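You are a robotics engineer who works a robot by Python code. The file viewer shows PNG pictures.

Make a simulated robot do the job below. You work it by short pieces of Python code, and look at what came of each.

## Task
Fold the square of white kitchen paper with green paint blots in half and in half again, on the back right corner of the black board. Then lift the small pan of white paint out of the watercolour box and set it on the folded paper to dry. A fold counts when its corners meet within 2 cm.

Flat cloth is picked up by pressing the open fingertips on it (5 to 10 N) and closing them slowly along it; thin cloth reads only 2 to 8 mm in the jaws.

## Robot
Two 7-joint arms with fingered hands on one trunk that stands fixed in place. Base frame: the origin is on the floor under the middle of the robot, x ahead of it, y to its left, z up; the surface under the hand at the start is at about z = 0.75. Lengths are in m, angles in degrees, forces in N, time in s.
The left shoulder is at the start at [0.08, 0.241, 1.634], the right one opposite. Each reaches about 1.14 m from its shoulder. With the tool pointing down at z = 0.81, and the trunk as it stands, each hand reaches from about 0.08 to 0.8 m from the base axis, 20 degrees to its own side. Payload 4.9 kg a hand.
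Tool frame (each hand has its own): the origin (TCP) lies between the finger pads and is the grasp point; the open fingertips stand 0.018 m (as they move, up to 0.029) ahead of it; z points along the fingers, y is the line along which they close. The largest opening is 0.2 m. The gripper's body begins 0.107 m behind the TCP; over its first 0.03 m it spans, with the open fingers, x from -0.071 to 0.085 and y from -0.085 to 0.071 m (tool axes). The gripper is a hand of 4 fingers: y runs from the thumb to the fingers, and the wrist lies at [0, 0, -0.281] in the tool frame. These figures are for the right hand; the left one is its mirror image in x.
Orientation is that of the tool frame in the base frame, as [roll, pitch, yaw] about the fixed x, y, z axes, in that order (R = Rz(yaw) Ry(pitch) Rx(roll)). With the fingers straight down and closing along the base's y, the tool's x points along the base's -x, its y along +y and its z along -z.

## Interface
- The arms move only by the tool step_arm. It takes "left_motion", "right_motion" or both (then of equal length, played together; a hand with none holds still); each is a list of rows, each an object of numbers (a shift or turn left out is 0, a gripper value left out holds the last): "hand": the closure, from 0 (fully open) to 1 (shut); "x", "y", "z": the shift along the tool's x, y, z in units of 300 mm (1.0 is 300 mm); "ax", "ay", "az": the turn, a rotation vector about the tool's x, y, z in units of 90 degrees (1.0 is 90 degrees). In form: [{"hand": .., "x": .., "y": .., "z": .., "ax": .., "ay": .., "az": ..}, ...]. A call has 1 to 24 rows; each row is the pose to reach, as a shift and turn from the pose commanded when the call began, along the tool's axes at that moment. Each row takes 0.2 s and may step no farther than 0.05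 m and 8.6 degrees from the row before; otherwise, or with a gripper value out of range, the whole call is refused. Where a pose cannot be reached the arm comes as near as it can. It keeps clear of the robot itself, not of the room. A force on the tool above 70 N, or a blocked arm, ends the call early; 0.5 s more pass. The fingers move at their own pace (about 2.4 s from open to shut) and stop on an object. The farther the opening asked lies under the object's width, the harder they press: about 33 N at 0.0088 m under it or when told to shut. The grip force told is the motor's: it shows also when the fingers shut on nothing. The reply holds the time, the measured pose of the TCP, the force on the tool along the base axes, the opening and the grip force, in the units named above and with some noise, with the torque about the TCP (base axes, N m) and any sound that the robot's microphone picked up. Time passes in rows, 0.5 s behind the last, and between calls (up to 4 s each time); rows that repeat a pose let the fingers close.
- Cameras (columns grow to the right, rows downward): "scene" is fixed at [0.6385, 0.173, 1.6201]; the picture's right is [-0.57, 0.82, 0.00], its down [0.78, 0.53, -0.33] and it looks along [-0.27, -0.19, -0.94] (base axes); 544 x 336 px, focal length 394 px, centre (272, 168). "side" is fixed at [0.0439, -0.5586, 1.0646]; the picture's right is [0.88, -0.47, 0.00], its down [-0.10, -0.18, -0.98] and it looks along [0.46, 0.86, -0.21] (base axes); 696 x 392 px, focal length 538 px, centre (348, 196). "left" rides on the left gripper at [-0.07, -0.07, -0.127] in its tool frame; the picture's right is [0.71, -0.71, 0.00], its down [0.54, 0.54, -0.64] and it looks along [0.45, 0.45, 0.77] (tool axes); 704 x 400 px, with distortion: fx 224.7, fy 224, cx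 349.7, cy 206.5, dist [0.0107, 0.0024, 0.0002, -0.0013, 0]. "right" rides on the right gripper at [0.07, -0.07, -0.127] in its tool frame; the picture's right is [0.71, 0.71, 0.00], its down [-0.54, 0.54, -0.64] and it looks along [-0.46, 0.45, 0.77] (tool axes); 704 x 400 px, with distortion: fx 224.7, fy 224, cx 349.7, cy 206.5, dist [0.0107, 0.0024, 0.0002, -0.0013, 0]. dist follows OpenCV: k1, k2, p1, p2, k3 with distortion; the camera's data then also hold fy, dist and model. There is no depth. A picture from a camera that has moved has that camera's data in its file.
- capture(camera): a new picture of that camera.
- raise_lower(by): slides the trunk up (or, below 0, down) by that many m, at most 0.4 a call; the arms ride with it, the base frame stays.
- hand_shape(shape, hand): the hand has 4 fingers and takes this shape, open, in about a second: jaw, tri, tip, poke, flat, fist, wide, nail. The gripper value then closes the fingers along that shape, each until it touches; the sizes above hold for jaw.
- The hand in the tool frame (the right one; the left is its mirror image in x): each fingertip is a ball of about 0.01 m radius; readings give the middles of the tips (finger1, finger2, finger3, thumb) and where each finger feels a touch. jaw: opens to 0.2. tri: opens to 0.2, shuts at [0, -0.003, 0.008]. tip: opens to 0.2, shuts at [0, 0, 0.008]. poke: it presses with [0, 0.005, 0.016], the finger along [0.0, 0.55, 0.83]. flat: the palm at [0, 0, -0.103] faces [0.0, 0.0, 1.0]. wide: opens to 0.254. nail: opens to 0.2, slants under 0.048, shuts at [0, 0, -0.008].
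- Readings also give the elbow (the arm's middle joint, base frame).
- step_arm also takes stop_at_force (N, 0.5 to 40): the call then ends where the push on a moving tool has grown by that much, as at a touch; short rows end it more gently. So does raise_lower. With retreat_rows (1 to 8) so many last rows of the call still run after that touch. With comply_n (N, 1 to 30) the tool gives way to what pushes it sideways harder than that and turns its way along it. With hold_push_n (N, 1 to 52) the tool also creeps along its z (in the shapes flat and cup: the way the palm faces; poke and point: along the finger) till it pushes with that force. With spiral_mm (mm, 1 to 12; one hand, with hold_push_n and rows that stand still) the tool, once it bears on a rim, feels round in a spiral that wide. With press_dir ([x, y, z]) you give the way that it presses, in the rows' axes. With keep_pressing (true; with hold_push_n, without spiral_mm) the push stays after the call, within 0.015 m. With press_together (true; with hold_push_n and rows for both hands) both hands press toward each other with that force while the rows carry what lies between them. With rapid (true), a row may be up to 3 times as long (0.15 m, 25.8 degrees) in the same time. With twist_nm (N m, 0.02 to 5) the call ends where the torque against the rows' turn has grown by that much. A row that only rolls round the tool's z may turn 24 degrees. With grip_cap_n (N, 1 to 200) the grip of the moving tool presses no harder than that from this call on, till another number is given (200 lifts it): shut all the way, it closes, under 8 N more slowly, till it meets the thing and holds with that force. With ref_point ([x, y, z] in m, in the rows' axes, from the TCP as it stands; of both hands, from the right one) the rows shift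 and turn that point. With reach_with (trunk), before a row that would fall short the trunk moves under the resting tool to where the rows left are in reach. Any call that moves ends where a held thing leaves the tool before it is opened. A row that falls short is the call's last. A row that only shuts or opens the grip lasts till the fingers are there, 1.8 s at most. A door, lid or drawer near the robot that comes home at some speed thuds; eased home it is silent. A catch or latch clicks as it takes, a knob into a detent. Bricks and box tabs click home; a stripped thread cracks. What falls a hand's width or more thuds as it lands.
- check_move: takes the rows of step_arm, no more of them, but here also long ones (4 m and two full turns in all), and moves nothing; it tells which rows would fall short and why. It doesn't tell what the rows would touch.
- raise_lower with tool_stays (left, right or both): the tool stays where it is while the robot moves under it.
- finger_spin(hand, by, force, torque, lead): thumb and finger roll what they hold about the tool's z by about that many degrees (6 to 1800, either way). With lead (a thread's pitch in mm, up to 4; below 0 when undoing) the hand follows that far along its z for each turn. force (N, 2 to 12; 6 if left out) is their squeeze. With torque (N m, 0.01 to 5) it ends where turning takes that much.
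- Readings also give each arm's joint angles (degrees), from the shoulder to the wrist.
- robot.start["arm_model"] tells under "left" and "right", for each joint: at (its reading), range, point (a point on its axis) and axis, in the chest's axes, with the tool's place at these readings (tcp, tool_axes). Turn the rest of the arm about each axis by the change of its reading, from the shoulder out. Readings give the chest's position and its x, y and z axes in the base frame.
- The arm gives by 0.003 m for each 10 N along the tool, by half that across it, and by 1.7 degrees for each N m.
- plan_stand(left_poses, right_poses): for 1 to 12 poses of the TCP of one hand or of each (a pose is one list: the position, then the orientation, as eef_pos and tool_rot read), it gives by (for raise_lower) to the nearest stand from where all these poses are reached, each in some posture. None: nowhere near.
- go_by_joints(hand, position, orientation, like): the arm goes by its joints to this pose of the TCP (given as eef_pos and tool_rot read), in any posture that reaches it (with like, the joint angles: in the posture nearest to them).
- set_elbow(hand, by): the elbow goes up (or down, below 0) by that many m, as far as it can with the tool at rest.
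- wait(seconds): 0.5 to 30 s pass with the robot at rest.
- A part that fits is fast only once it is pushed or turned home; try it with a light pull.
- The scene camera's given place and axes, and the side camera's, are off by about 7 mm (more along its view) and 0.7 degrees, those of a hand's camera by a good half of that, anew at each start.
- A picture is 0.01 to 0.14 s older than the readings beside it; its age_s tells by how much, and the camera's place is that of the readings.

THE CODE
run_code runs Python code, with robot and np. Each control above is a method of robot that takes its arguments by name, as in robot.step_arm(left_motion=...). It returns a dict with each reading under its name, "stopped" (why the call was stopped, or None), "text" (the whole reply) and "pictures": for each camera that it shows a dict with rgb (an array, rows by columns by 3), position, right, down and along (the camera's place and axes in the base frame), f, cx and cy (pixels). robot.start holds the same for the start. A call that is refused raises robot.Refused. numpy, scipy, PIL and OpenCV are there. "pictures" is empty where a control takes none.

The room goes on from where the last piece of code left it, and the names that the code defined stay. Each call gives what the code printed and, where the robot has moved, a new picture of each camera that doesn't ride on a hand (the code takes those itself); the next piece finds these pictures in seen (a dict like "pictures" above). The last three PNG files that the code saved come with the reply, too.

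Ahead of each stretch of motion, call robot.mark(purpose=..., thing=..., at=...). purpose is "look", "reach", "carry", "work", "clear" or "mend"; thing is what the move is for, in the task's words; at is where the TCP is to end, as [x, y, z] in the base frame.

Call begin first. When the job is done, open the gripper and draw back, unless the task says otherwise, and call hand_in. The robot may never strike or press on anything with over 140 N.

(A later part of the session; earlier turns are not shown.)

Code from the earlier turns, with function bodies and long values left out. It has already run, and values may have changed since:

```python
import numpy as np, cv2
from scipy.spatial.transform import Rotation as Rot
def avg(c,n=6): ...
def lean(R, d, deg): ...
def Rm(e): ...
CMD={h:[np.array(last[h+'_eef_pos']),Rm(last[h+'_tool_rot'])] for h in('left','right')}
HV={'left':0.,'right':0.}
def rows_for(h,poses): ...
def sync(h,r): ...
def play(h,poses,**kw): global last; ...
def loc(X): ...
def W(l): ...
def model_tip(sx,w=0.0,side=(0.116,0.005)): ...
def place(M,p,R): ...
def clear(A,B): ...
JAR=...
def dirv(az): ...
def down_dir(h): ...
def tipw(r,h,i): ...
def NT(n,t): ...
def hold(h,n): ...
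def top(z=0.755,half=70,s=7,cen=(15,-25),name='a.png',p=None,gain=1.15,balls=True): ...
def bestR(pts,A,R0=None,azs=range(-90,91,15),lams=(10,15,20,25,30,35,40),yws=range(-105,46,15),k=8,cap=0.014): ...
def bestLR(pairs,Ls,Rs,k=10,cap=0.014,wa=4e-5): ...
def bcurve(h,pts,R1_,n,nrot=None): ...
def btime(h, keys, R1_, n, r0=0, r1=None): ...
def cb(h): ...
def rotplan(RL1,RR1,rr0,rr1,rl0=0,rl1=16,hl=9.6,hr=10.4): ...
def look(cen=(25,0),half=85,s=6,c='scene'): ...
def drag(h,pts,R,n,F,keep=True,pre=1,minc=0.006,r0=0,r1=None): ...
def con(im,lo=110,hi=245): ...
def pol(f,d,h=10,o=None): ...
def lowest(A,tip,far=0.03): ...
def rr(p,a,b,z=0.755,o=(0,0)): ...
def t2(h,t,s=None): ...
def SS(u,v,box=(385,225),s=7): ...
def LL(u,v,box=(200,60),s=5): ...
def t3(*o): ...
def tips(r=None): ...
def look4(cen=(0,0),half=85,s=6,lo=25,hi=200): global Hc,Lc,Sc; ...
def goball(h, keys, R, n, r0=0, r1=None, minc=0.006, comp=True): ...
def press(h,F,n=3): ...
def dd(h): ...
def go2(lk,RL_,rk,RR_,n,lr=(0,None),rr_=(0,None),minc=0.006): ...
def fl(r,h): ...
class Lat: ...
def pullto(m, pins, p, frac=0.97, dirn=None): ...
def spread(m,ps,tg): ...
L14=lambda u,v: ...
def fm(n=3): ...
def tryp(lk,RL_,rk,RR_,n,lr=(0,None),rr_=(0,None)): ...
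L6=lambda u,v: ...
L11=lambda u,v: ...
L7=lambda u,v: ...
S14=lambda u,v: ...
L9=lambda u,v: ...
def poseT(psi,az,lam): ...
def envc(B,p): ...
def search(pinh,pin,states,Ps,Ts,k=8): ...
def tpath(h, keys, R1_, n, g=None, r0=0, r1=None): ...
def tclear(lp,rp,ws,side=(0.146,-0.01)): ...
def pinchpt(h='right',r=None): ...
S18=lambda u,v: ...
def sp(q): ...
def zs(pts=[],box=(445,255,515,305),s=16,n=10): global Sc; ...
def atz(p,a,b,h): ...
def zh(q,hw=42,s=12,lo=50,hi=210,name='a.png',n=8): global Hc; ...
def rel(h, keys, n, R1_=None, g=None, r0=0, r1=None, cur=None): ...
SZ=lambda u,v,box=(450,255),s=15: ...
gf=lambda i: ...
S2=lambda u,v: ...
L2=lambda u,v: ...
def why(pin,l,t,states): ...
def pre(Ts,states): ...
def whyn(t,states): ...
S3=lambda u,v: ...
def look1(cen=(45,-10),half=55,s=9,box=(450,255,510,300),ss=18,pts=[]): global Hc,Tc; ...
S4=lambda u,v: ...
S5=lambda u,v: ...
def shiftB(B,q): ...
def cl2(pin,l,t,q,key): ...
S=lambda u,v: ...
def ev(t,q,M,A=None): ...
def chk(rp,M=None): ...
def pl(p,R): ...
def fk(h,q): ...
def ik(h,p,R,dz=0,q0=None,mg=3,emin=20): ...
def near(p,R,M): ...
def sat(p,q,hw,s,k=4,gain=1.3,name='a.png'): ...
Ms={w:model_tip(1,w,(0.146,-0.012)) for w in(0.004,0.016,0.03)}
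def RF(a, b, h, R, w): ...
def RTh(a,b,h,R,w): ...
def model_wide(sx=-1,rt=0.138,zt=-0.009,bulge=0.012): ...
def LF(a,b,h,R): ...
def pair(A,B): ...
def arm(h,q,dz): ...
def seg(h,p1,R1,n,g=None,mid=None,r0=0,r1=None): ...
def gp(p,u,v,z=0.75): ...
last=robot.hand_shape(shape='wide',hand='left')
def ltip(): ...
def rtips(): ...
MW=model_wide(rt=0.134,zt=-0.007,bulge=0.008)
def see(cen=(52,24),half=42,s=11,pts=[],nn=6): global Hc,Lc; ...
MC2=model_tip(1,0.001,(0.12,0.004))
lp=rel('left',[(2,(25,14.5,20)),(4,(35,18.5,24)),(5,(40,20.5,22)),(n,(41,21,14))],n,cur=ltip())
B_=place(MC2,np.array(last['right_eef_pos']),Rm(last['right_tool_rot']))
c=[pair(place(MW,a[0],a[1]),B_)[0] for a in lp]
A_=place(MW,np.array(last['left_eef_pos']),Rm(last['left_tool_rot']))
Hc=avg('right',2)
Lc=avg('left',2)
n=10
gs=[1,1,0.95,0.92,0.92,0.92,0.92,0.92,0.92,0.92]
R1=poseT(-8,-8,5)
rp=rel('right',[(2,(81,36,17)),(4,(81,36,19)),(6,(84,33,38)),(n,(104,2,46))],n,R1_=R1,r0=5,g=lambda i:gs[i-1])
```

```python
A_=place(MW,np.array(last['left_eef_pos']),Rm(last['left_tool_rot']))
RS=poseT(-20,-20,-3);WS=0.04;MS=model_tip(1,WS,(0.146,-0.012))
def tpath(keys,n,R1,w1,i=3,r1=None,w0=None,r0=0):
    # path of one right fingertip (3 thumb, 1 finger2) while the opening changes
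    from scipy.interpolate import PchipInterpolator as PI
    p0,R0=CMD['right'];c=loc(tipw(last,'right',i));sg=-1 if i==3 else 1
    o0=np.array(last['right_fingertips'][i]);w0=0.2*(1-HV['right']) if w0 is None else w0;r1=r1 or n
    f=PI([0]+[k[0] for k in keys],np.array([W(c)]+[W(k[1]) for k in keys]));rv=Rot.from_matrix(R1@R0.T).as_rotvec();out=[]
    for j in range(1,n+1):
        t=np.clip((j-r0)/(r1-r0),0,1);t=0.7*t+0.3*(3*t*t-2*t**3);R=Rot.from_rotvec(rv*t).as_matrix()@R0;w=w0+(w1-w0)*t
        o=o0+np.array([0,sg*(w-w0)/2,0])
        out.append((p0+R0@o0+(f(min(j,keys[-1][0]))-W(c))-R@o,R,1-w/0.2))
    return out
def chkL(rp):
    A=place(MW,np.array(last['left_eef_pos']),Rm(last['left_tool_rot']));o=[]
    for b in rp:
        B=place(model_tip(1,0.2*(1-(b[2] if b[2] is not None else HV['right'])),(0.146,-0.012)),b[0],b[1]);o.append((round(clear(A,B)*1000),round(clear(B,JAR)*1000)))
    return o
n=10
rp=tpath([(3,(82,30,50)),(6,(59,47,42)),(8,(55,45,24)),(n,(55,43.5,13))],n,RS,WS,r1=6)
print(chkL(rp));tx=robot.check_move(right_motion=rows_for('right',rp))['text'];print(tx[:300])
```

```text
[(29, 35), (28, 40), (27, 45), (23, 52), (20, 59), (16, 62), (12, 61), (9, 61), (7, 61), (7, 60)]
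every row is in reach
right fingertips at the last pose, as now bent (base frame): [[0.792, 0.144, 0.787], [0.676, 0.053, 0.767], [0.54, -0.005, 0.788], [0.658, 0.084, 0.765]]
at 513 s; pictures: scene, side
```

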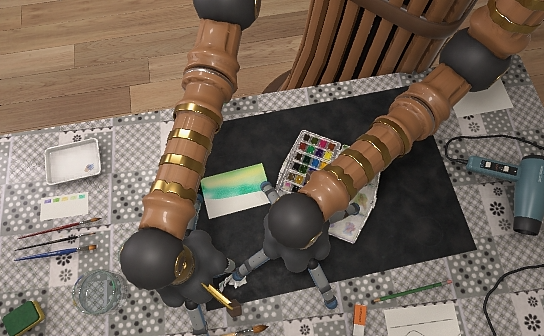

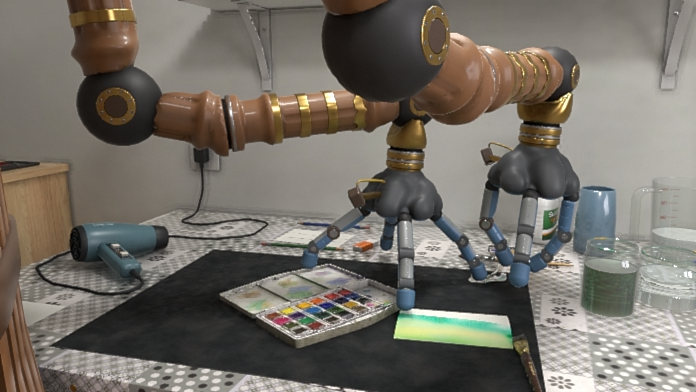

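```python
rp=tpath([(3,(82,30,50)),(6,(59,46,43)),(8,(55,43.5,24)),(n,(55,42,12.5))],n,RS,WS,r1=6)
robot.mark(purpose='reach',thing='kitchen paper',at=list(map(float,rp[-1][0])))
r=play('right',rp);print(rtips(),ltip())
c0=rtips()[0];h0=c0[2]
n=11
rp=tpath([(1,c0+[0,0,-0.3]),(3,c0+[0.3,0,-1]),(7,(65,42,h0-1)),(n,(75,39,h0-1))],n,CMD['right'][1],WS)
rp=[(a,b,None) for a,b,_ in rp]
robot.mark(purpose='work',thing='kitchen paper',at=list(map(float,rp[-1][0])))
r=play('right',rp,hold_push_n=5,press_dir=down_dir('right'));print(rtips(),ltip(),last['left_ft_force'])
see(cen=(58,28),nn=3)
```

```text
t 514.8 stopped None | pos [0.6646, 0.0674, 0.7739] rot [176.9, 0.1, 30.5] F [0.2, 0.1, 0.1] w 0.041 gf 0.0
(array([57.4, 41.6, 13.3]), array([111.8,  21.5,  15.2])) [40.7 21.   8.1]
t 517.6 stopped None | pos [0.6775, 0.0555, 0.7727] rot [177.2, 0.1, 30.6] F [-1.3, -0.1, 3.4] w 0.0405 gf 0.1
(array([74.9, 40.6, 12.2]), array([129.3,  20.5,  13.8])) [41.7 20.3 10.1] [1.3, -0.9, 4.7]
cam [ 55. 121. 143.]
at 518 s; pictures: scene, side, a.png, c.png, b.png
```

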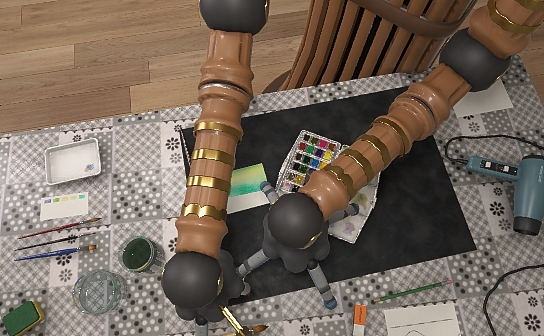

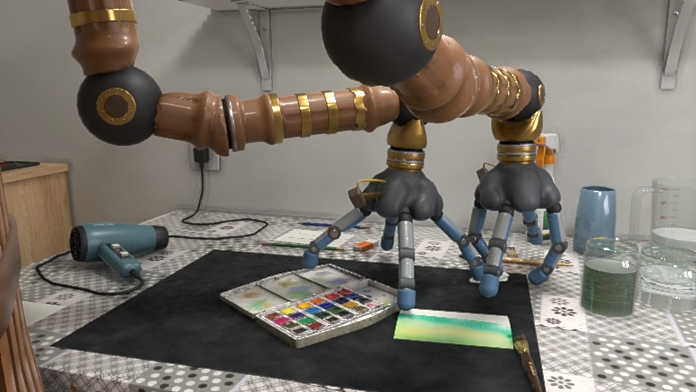

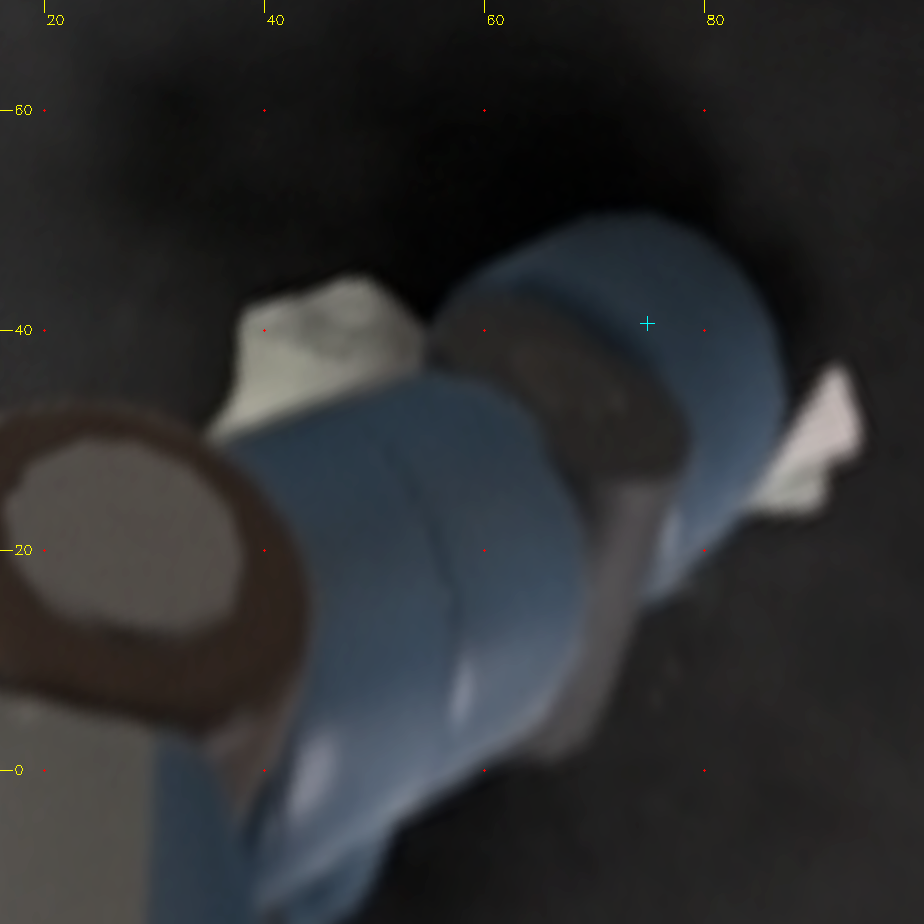

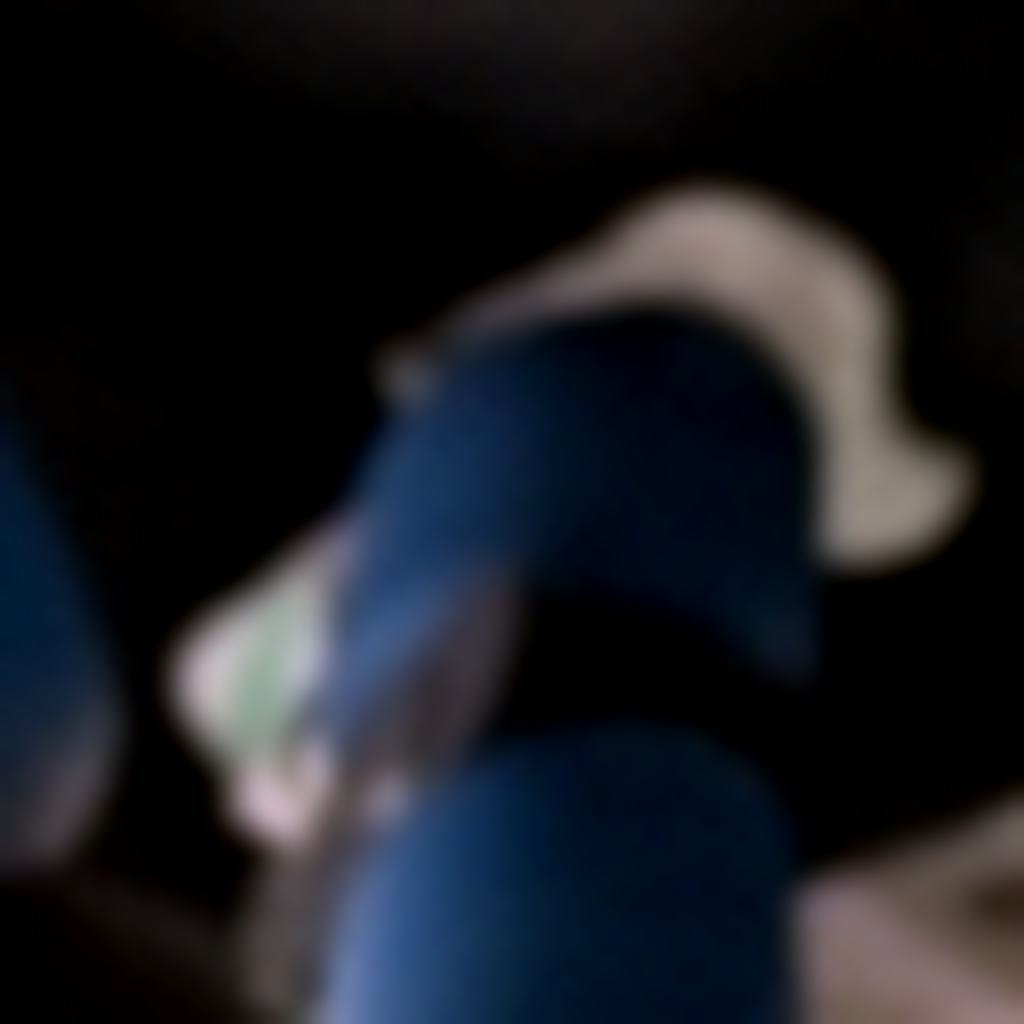

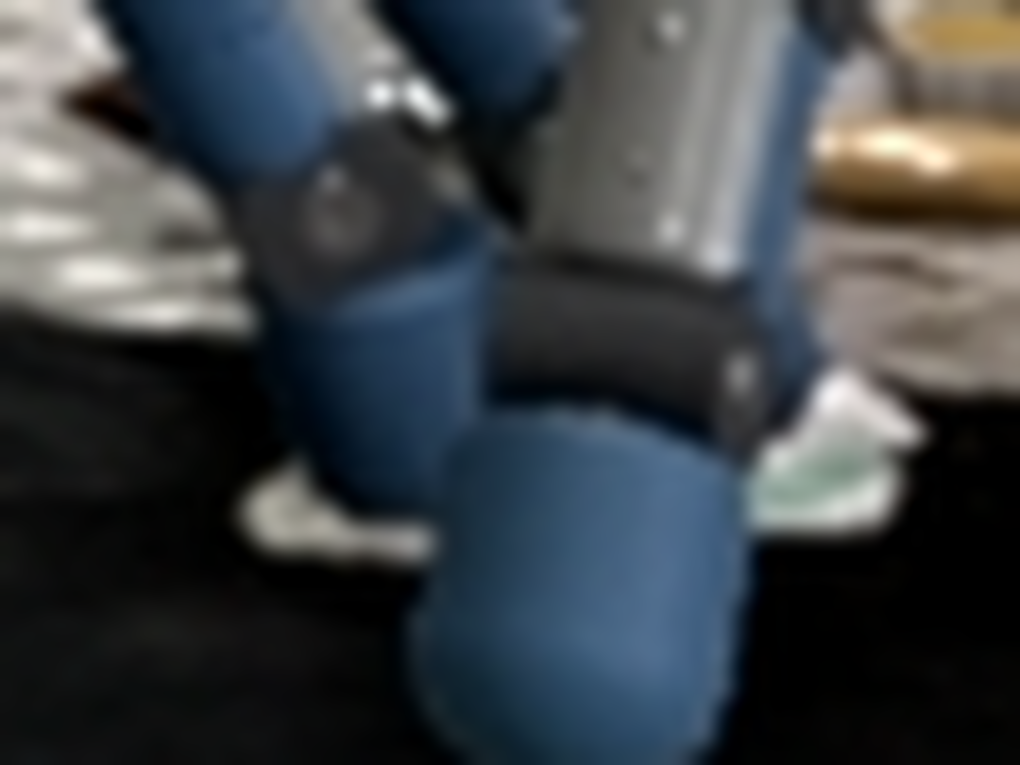

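```python
n=7
rp=tpath([(2,(74,42,30)),(4,(78,36,50)),(n,(86,6,47))],n,poseT(-12,-12,2),0.02,r0=1)
print(chkL(rp))
robot.mark(purpose='clear',thing='kitchen paper',at=list(map(float,rp[-1][0])))
r=play('right',rp);print(rtips(),ltip());see(cen=(60,30),half=38,s=12,nn=8)
```

```text
[(13, 47), (15, 50), (20, 52), (22, 51), (21, 47), (20, 40), (23, 30)]
t 519.8 stopped None | pos [0.6614, 0.0296, 0.8033] rot [-178.5, -0.1, 38.4] F [-0.3, 0.9, 0.1] w 0.021 gf 0.2
(array([88. ,  4.3, 45. ]), array([122.1,  -3.5,  44.8])) [41.3 20.4 10.2]
cam [ 57.  82. 181.]
at 520 s; pictures: scene, side, a.png, c.png, b.png
```

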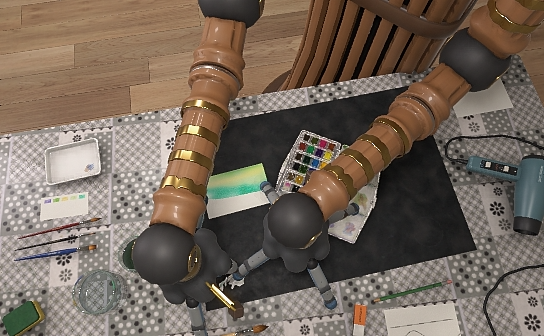

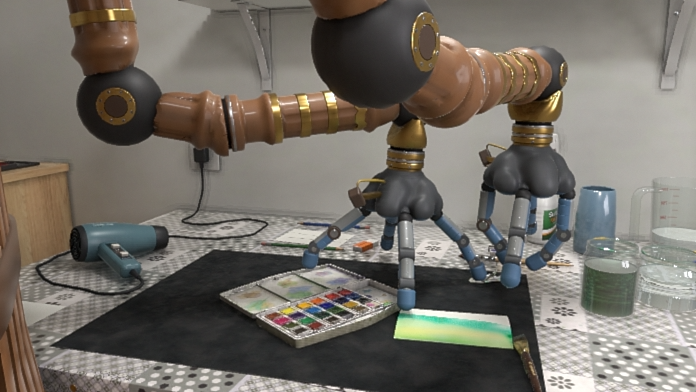

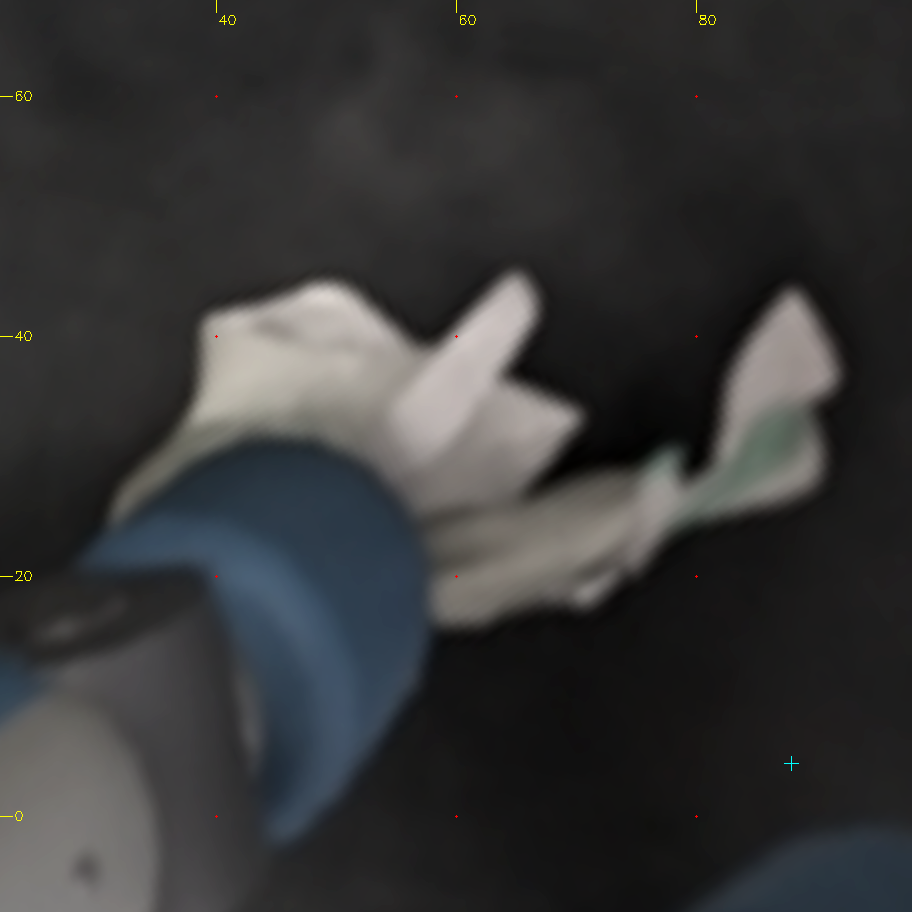

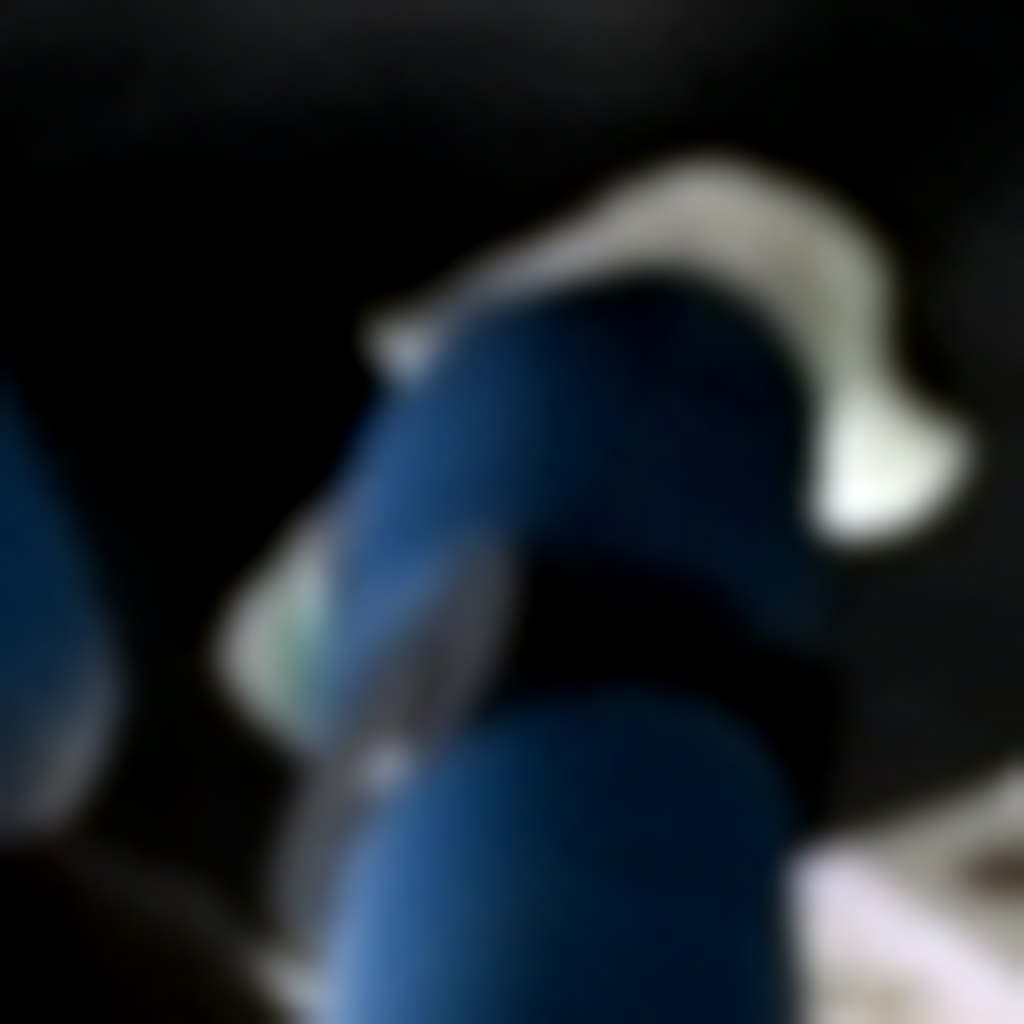

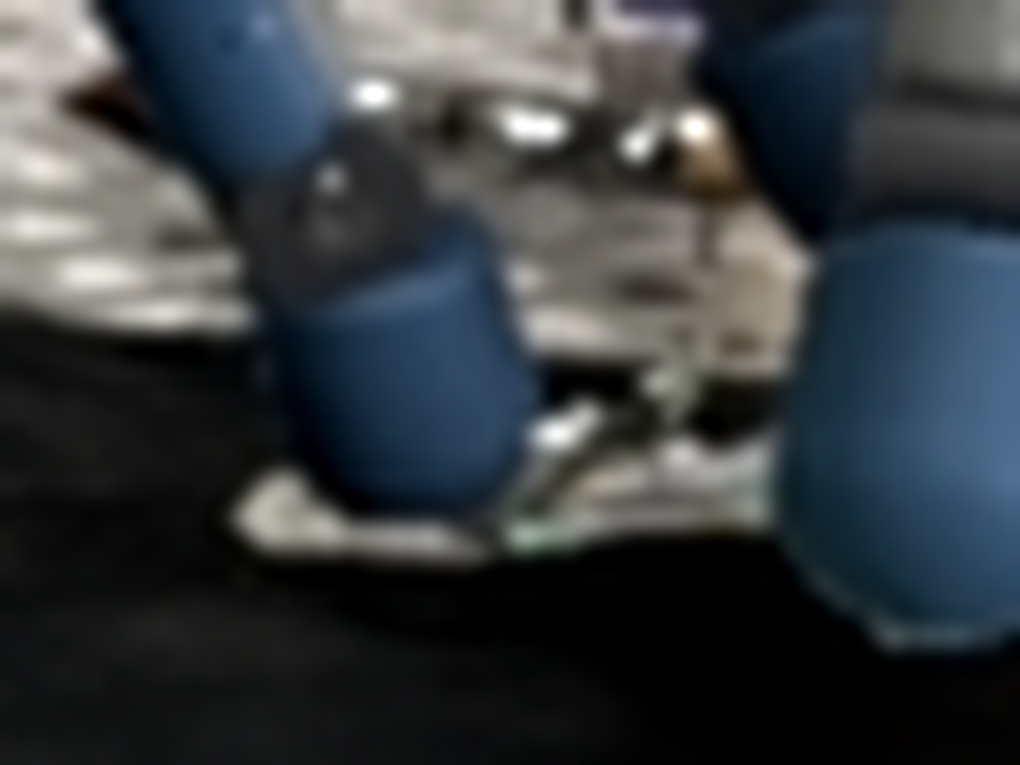

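```python
RF2=poseT(-35,-35,6);W2=0.04
n=13
rp=tpath([(3,(112,14,46)),(6,(91,26,38)),(8,(80,32,32)),(10,(76,35.5,23)),(n,(76,36,12.5))],n,RF2,W2,i=1,r1=6)
print(chkL(rp));tx=robot.check_move(right_motion=rows_for('right',rp))['text'];print(tx[:300])
print([tuple(np.round(loc(b[0]+b[1]@np.array([0,-0.2*(1-b[2])/2-0.01,0.008])))) for b in rp])
B=place(model_tip(1,W2,(0.146,-0.012)),rp[-1][0],rp[-1][1]);print(pair(place(MW,np.array(last['left_eef_pos']),Rm(last['left_tool_rot'])),B))
```

```text
[(19, 35), (17, 40), (17, 45), (15, 51), (16, 59), (20, 66), (21, 73), (23, 78), (20, 81), (17, 83), (15, 83), (14, 83), (13, 82)]
every row is in reach
right fingertips at the last pose, as now bent (base frame): [[0.789, 0.139, 0.782], [0.659, 0.086, 0.766], [0.516, 0.062, 0.783], [0.65, 0.119, 0.768]]
[(np.float64(80.0), np.float64(15.0), np.float64(47.0)), (np.float64(74.0), np.float64(25.0), np.float64(48.0)), (np.float64(68.0), np.float64(35.0), np.float64(49.0)), (np.float64(60.0), np.float64(44.0), np.float64(49.0)), (np.float64(51.0), np.float64(53.0), np.float64(47.0)), (np.float64(43.0), np.float64(61.0), np.float64(44.0)), (np.float64(37.0), np.float64(64.0), np.float64(41.0)), (np.float64(32.0), np.float64(67.0), np.float64(38.0)), (np.float64(30.0), np.float64(69.0), np.float64(34.0)), (np.float64(28.0), np.float64(70.0), np.float64(29.0)), (np.float64(28.0), np.float64(70.0), np.float64(25.0)), (np.float64(28.0), np.float64(70.0), np.float64(22.0)), (np.float64(28.0), np.float64(71.0), np.float64(18.0))]
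(13, (-4, 9, 92), (10, -23, 101))
at 520 s; pictures: scene, side
```

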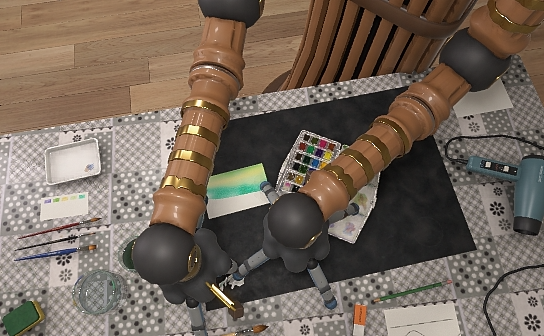

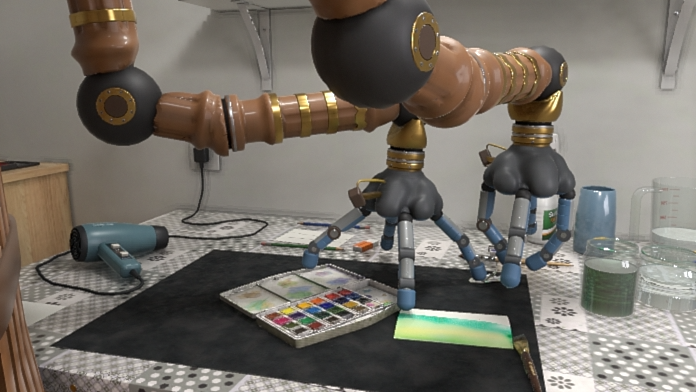

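```python
n=8
rp=tpath([(3,(112,14,48)),(6,(94,25,42)),(n,(86,28,36))],n,RF2,W2,i=1,r1=6)
robot.mark(purpose='reach',thing='kitchen paper',at=list(map(float,rp[-1][0])))
H1=Hc
r=play('right',rp);print(rtips(),ltip());see(cen=(66,28),half=32,s=14,nn=8,pts=[(68,28,33),(76,34,17)])
```

```text
t 521.8 stopped None | pos [0.656, 0.0897, 0.7968] rot [-174.6, -0.1, 15.6] F [0.0, 0.7, 0.6] w 0.0404 gf 0.1
(array([37.6, 60.8, 40.7]), array([86.6, 26.9, 34.2])) [40.7 20.5  9.6]
cam [ 58. 133. 176.]
at 522 s; pictures: scene, side, a.png, c.png, b.png
```

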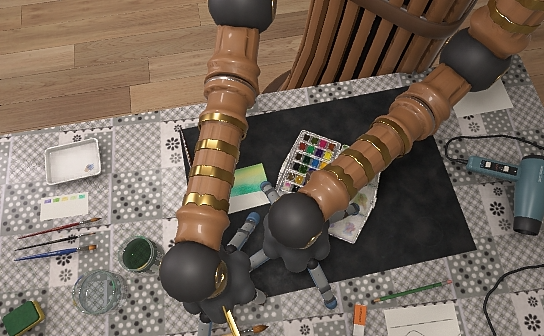

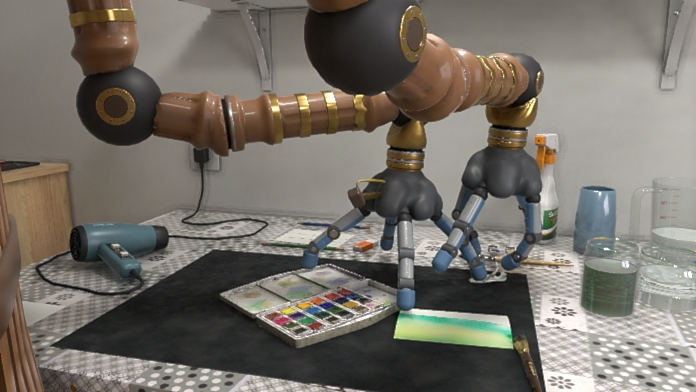

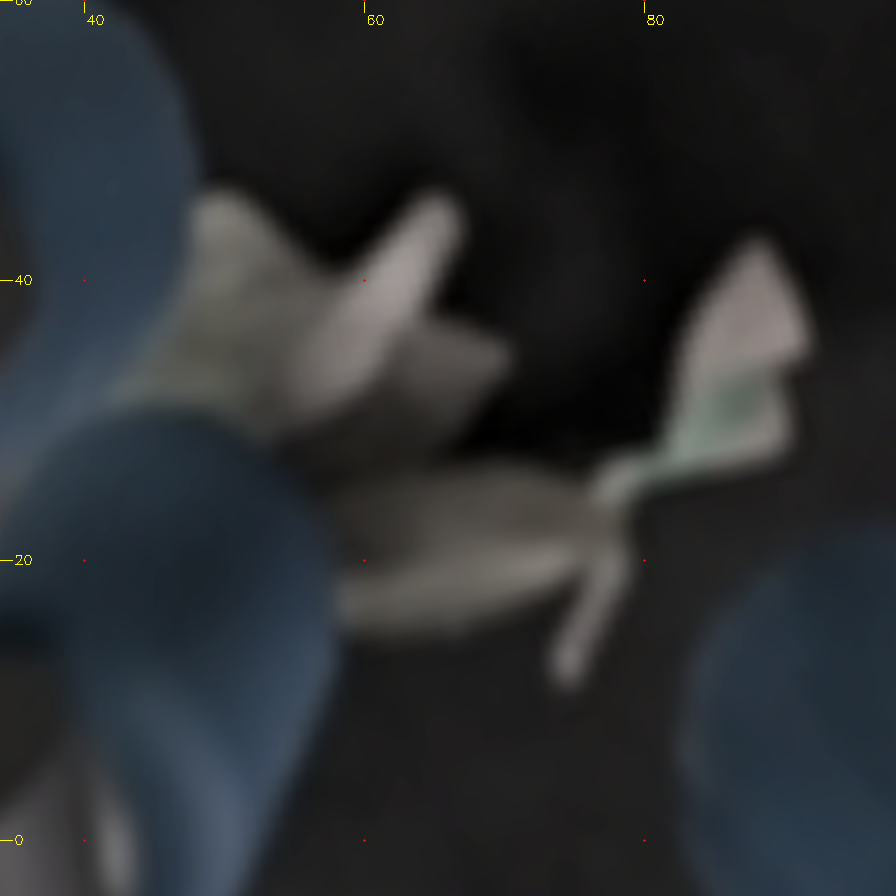

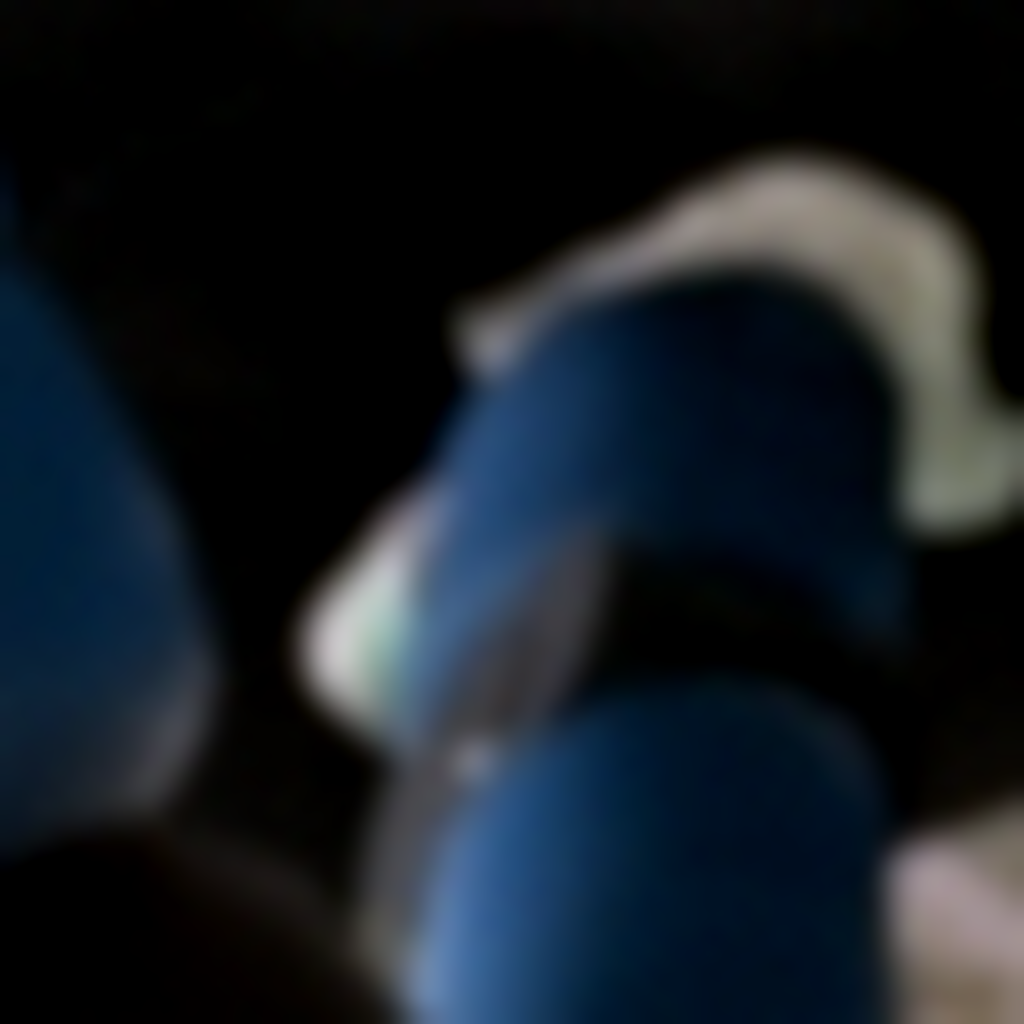

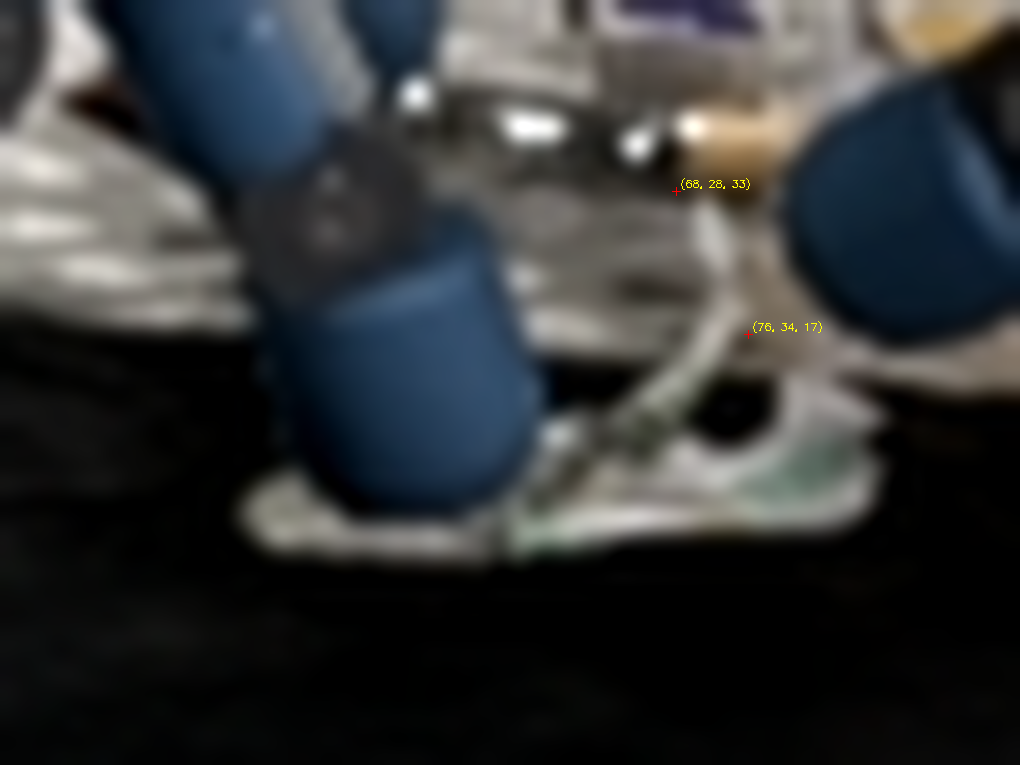

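```python
n=8
rp=tpath([(2,(80,24,34)),(4,(75,29.5,28)),(6,(74.5,34,20)),(n,(75.5,36,14))],n,RF2,W2,i=1)
rp=[(a,b,None) for a,b,_ in rp]
robot.mark(purpose='work',thing='kitchen paper',at=list(map(float,rp[-1][0])))
r=play('right',rp);print(rtips(),ltip())
r=play('right',hold('right',6),hold_push_n=7,press_dir=down_dir('right'));print(rtips(),ltip())
see(cen=(66,34),half=32,s=14,nn=4)
```

```text
t 523.7 stopped None | pos [0.6551, 0.1026, 0.7762] rot [-174.6, -0.2, 15.6] F [0.4, 0.0, -0.3] w 0.0404 gf 0.1
(array([28.7, 70.2, 20.1]), array([77.7, 36.4, 13.6])) [42.8 20.8 10.3]
t 525.4 stopped None | pos [0.6548, 0.1019, 0.7738] rot [-174.9, -0.2, 15.7] F [-0.7, -2.9, 8.6] w 0.0407 gf 0.1
(array([28.9, 69.5, 17.5]), array([75.7, 36.4, 12.6])) [40.2 21.2 10.3]
cam [ 47. 143. 153.]
at 525 s; pictures: scene, side, a.png, c.png, b.png
```

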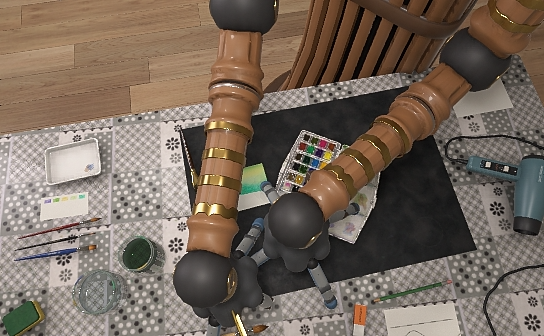

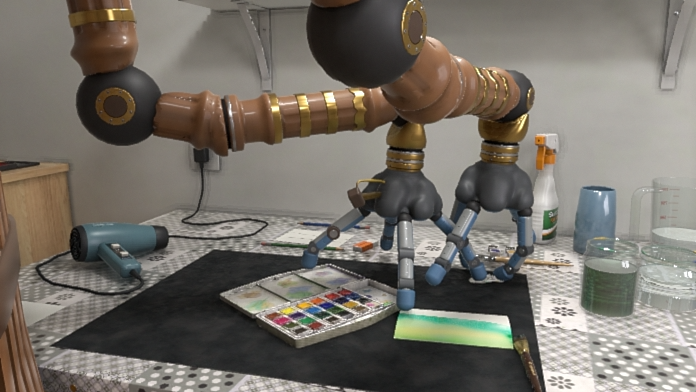

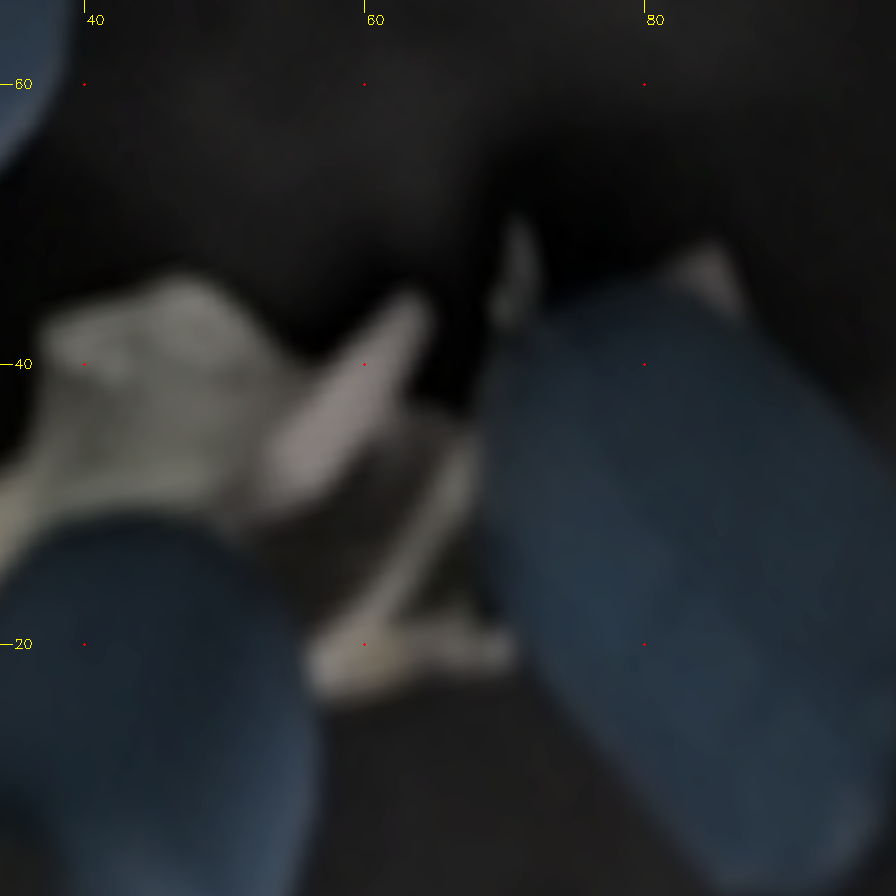

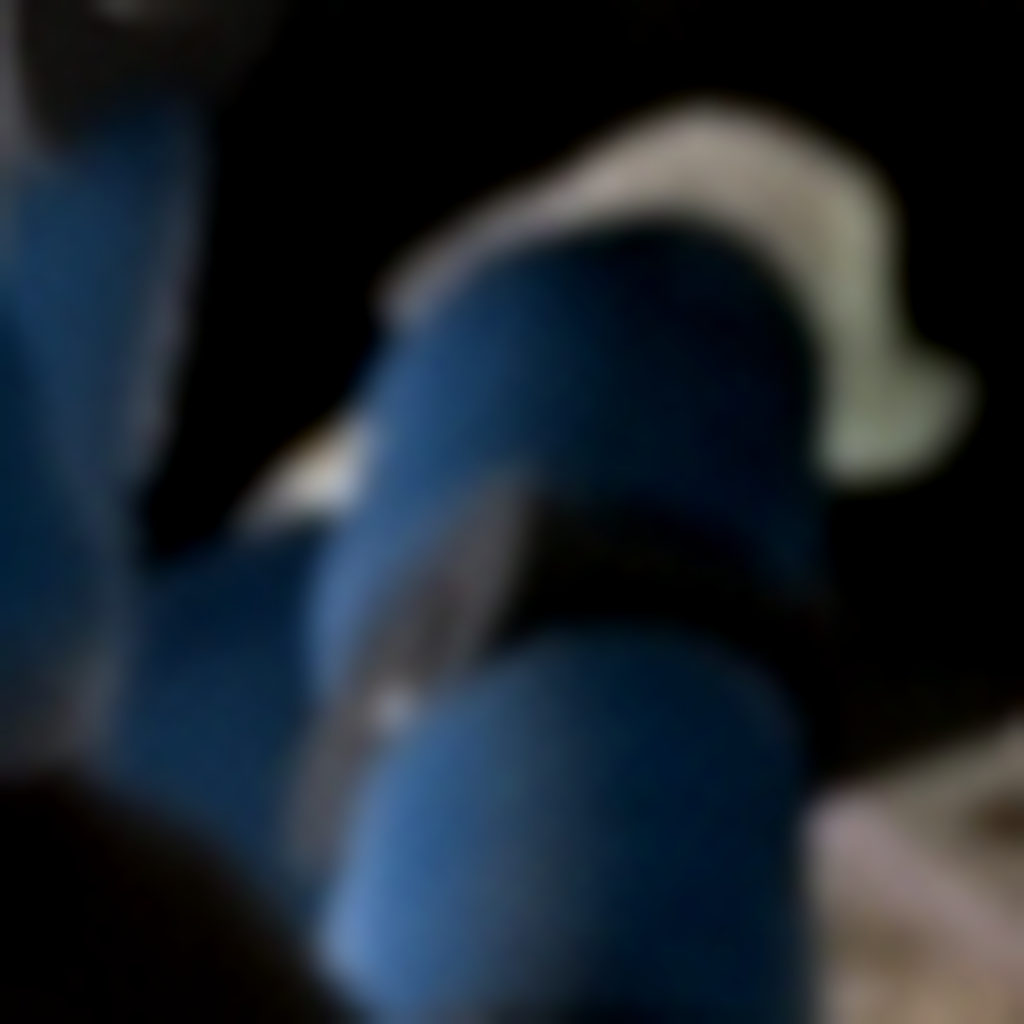

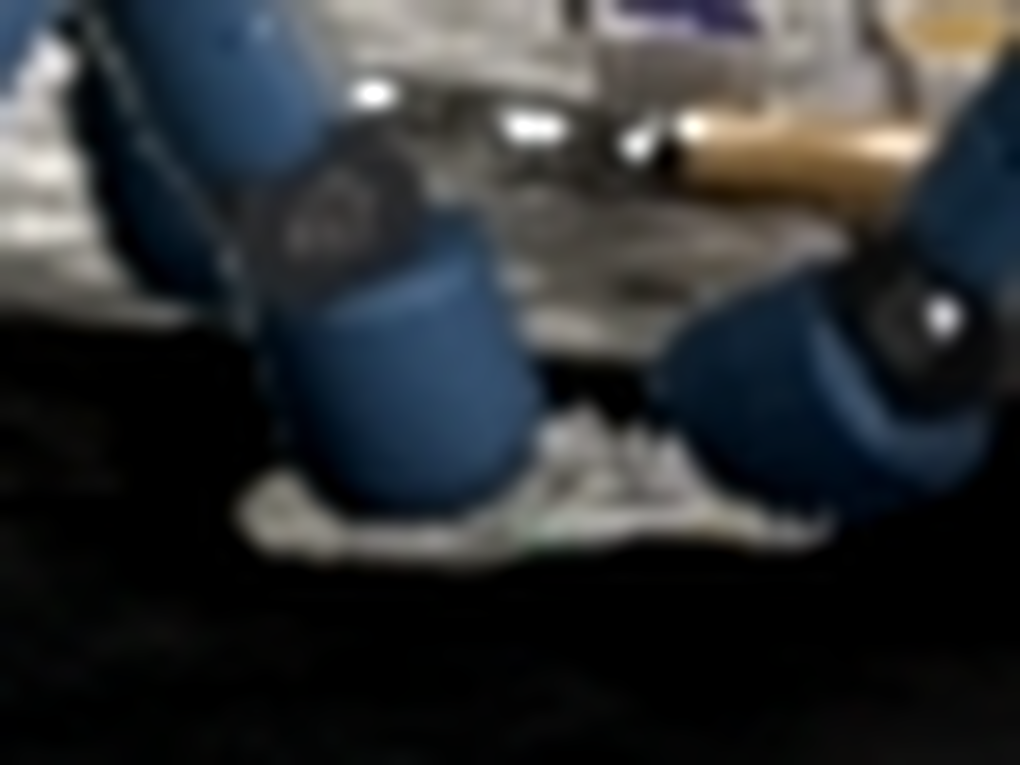

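```python
n=5
rp=tpath([(2,(77,35,24)),(n,(97,22,42))],n,RF2,W2,i=1)
rp=[(a,b,None) for a,b,_ in rp]
robot.mark(purpose='clear',thing='kitchen paper',at=list(map(float,rp[-1][0])))
r=play('right',rp);print(rtips(),ltip());see(cen=(66,34),half=32,s=14,nn=8)
```

```text
t 526.9 stopped None | pos [0.6617, 0.0781, 0.8] rot [-173.6, -0.2, 15.7] F [0.5, -0.8, -0.4] w 0.0404 gf 0.1
(array([49.3, 55.5, 44.4]), array([98.9, 21.4, 36.6])) [40.7 20.9 10.4]
cam [ 71. 126. 180.]
at 527 s; pictures: scene, side, a.png, c.png, b.png
```

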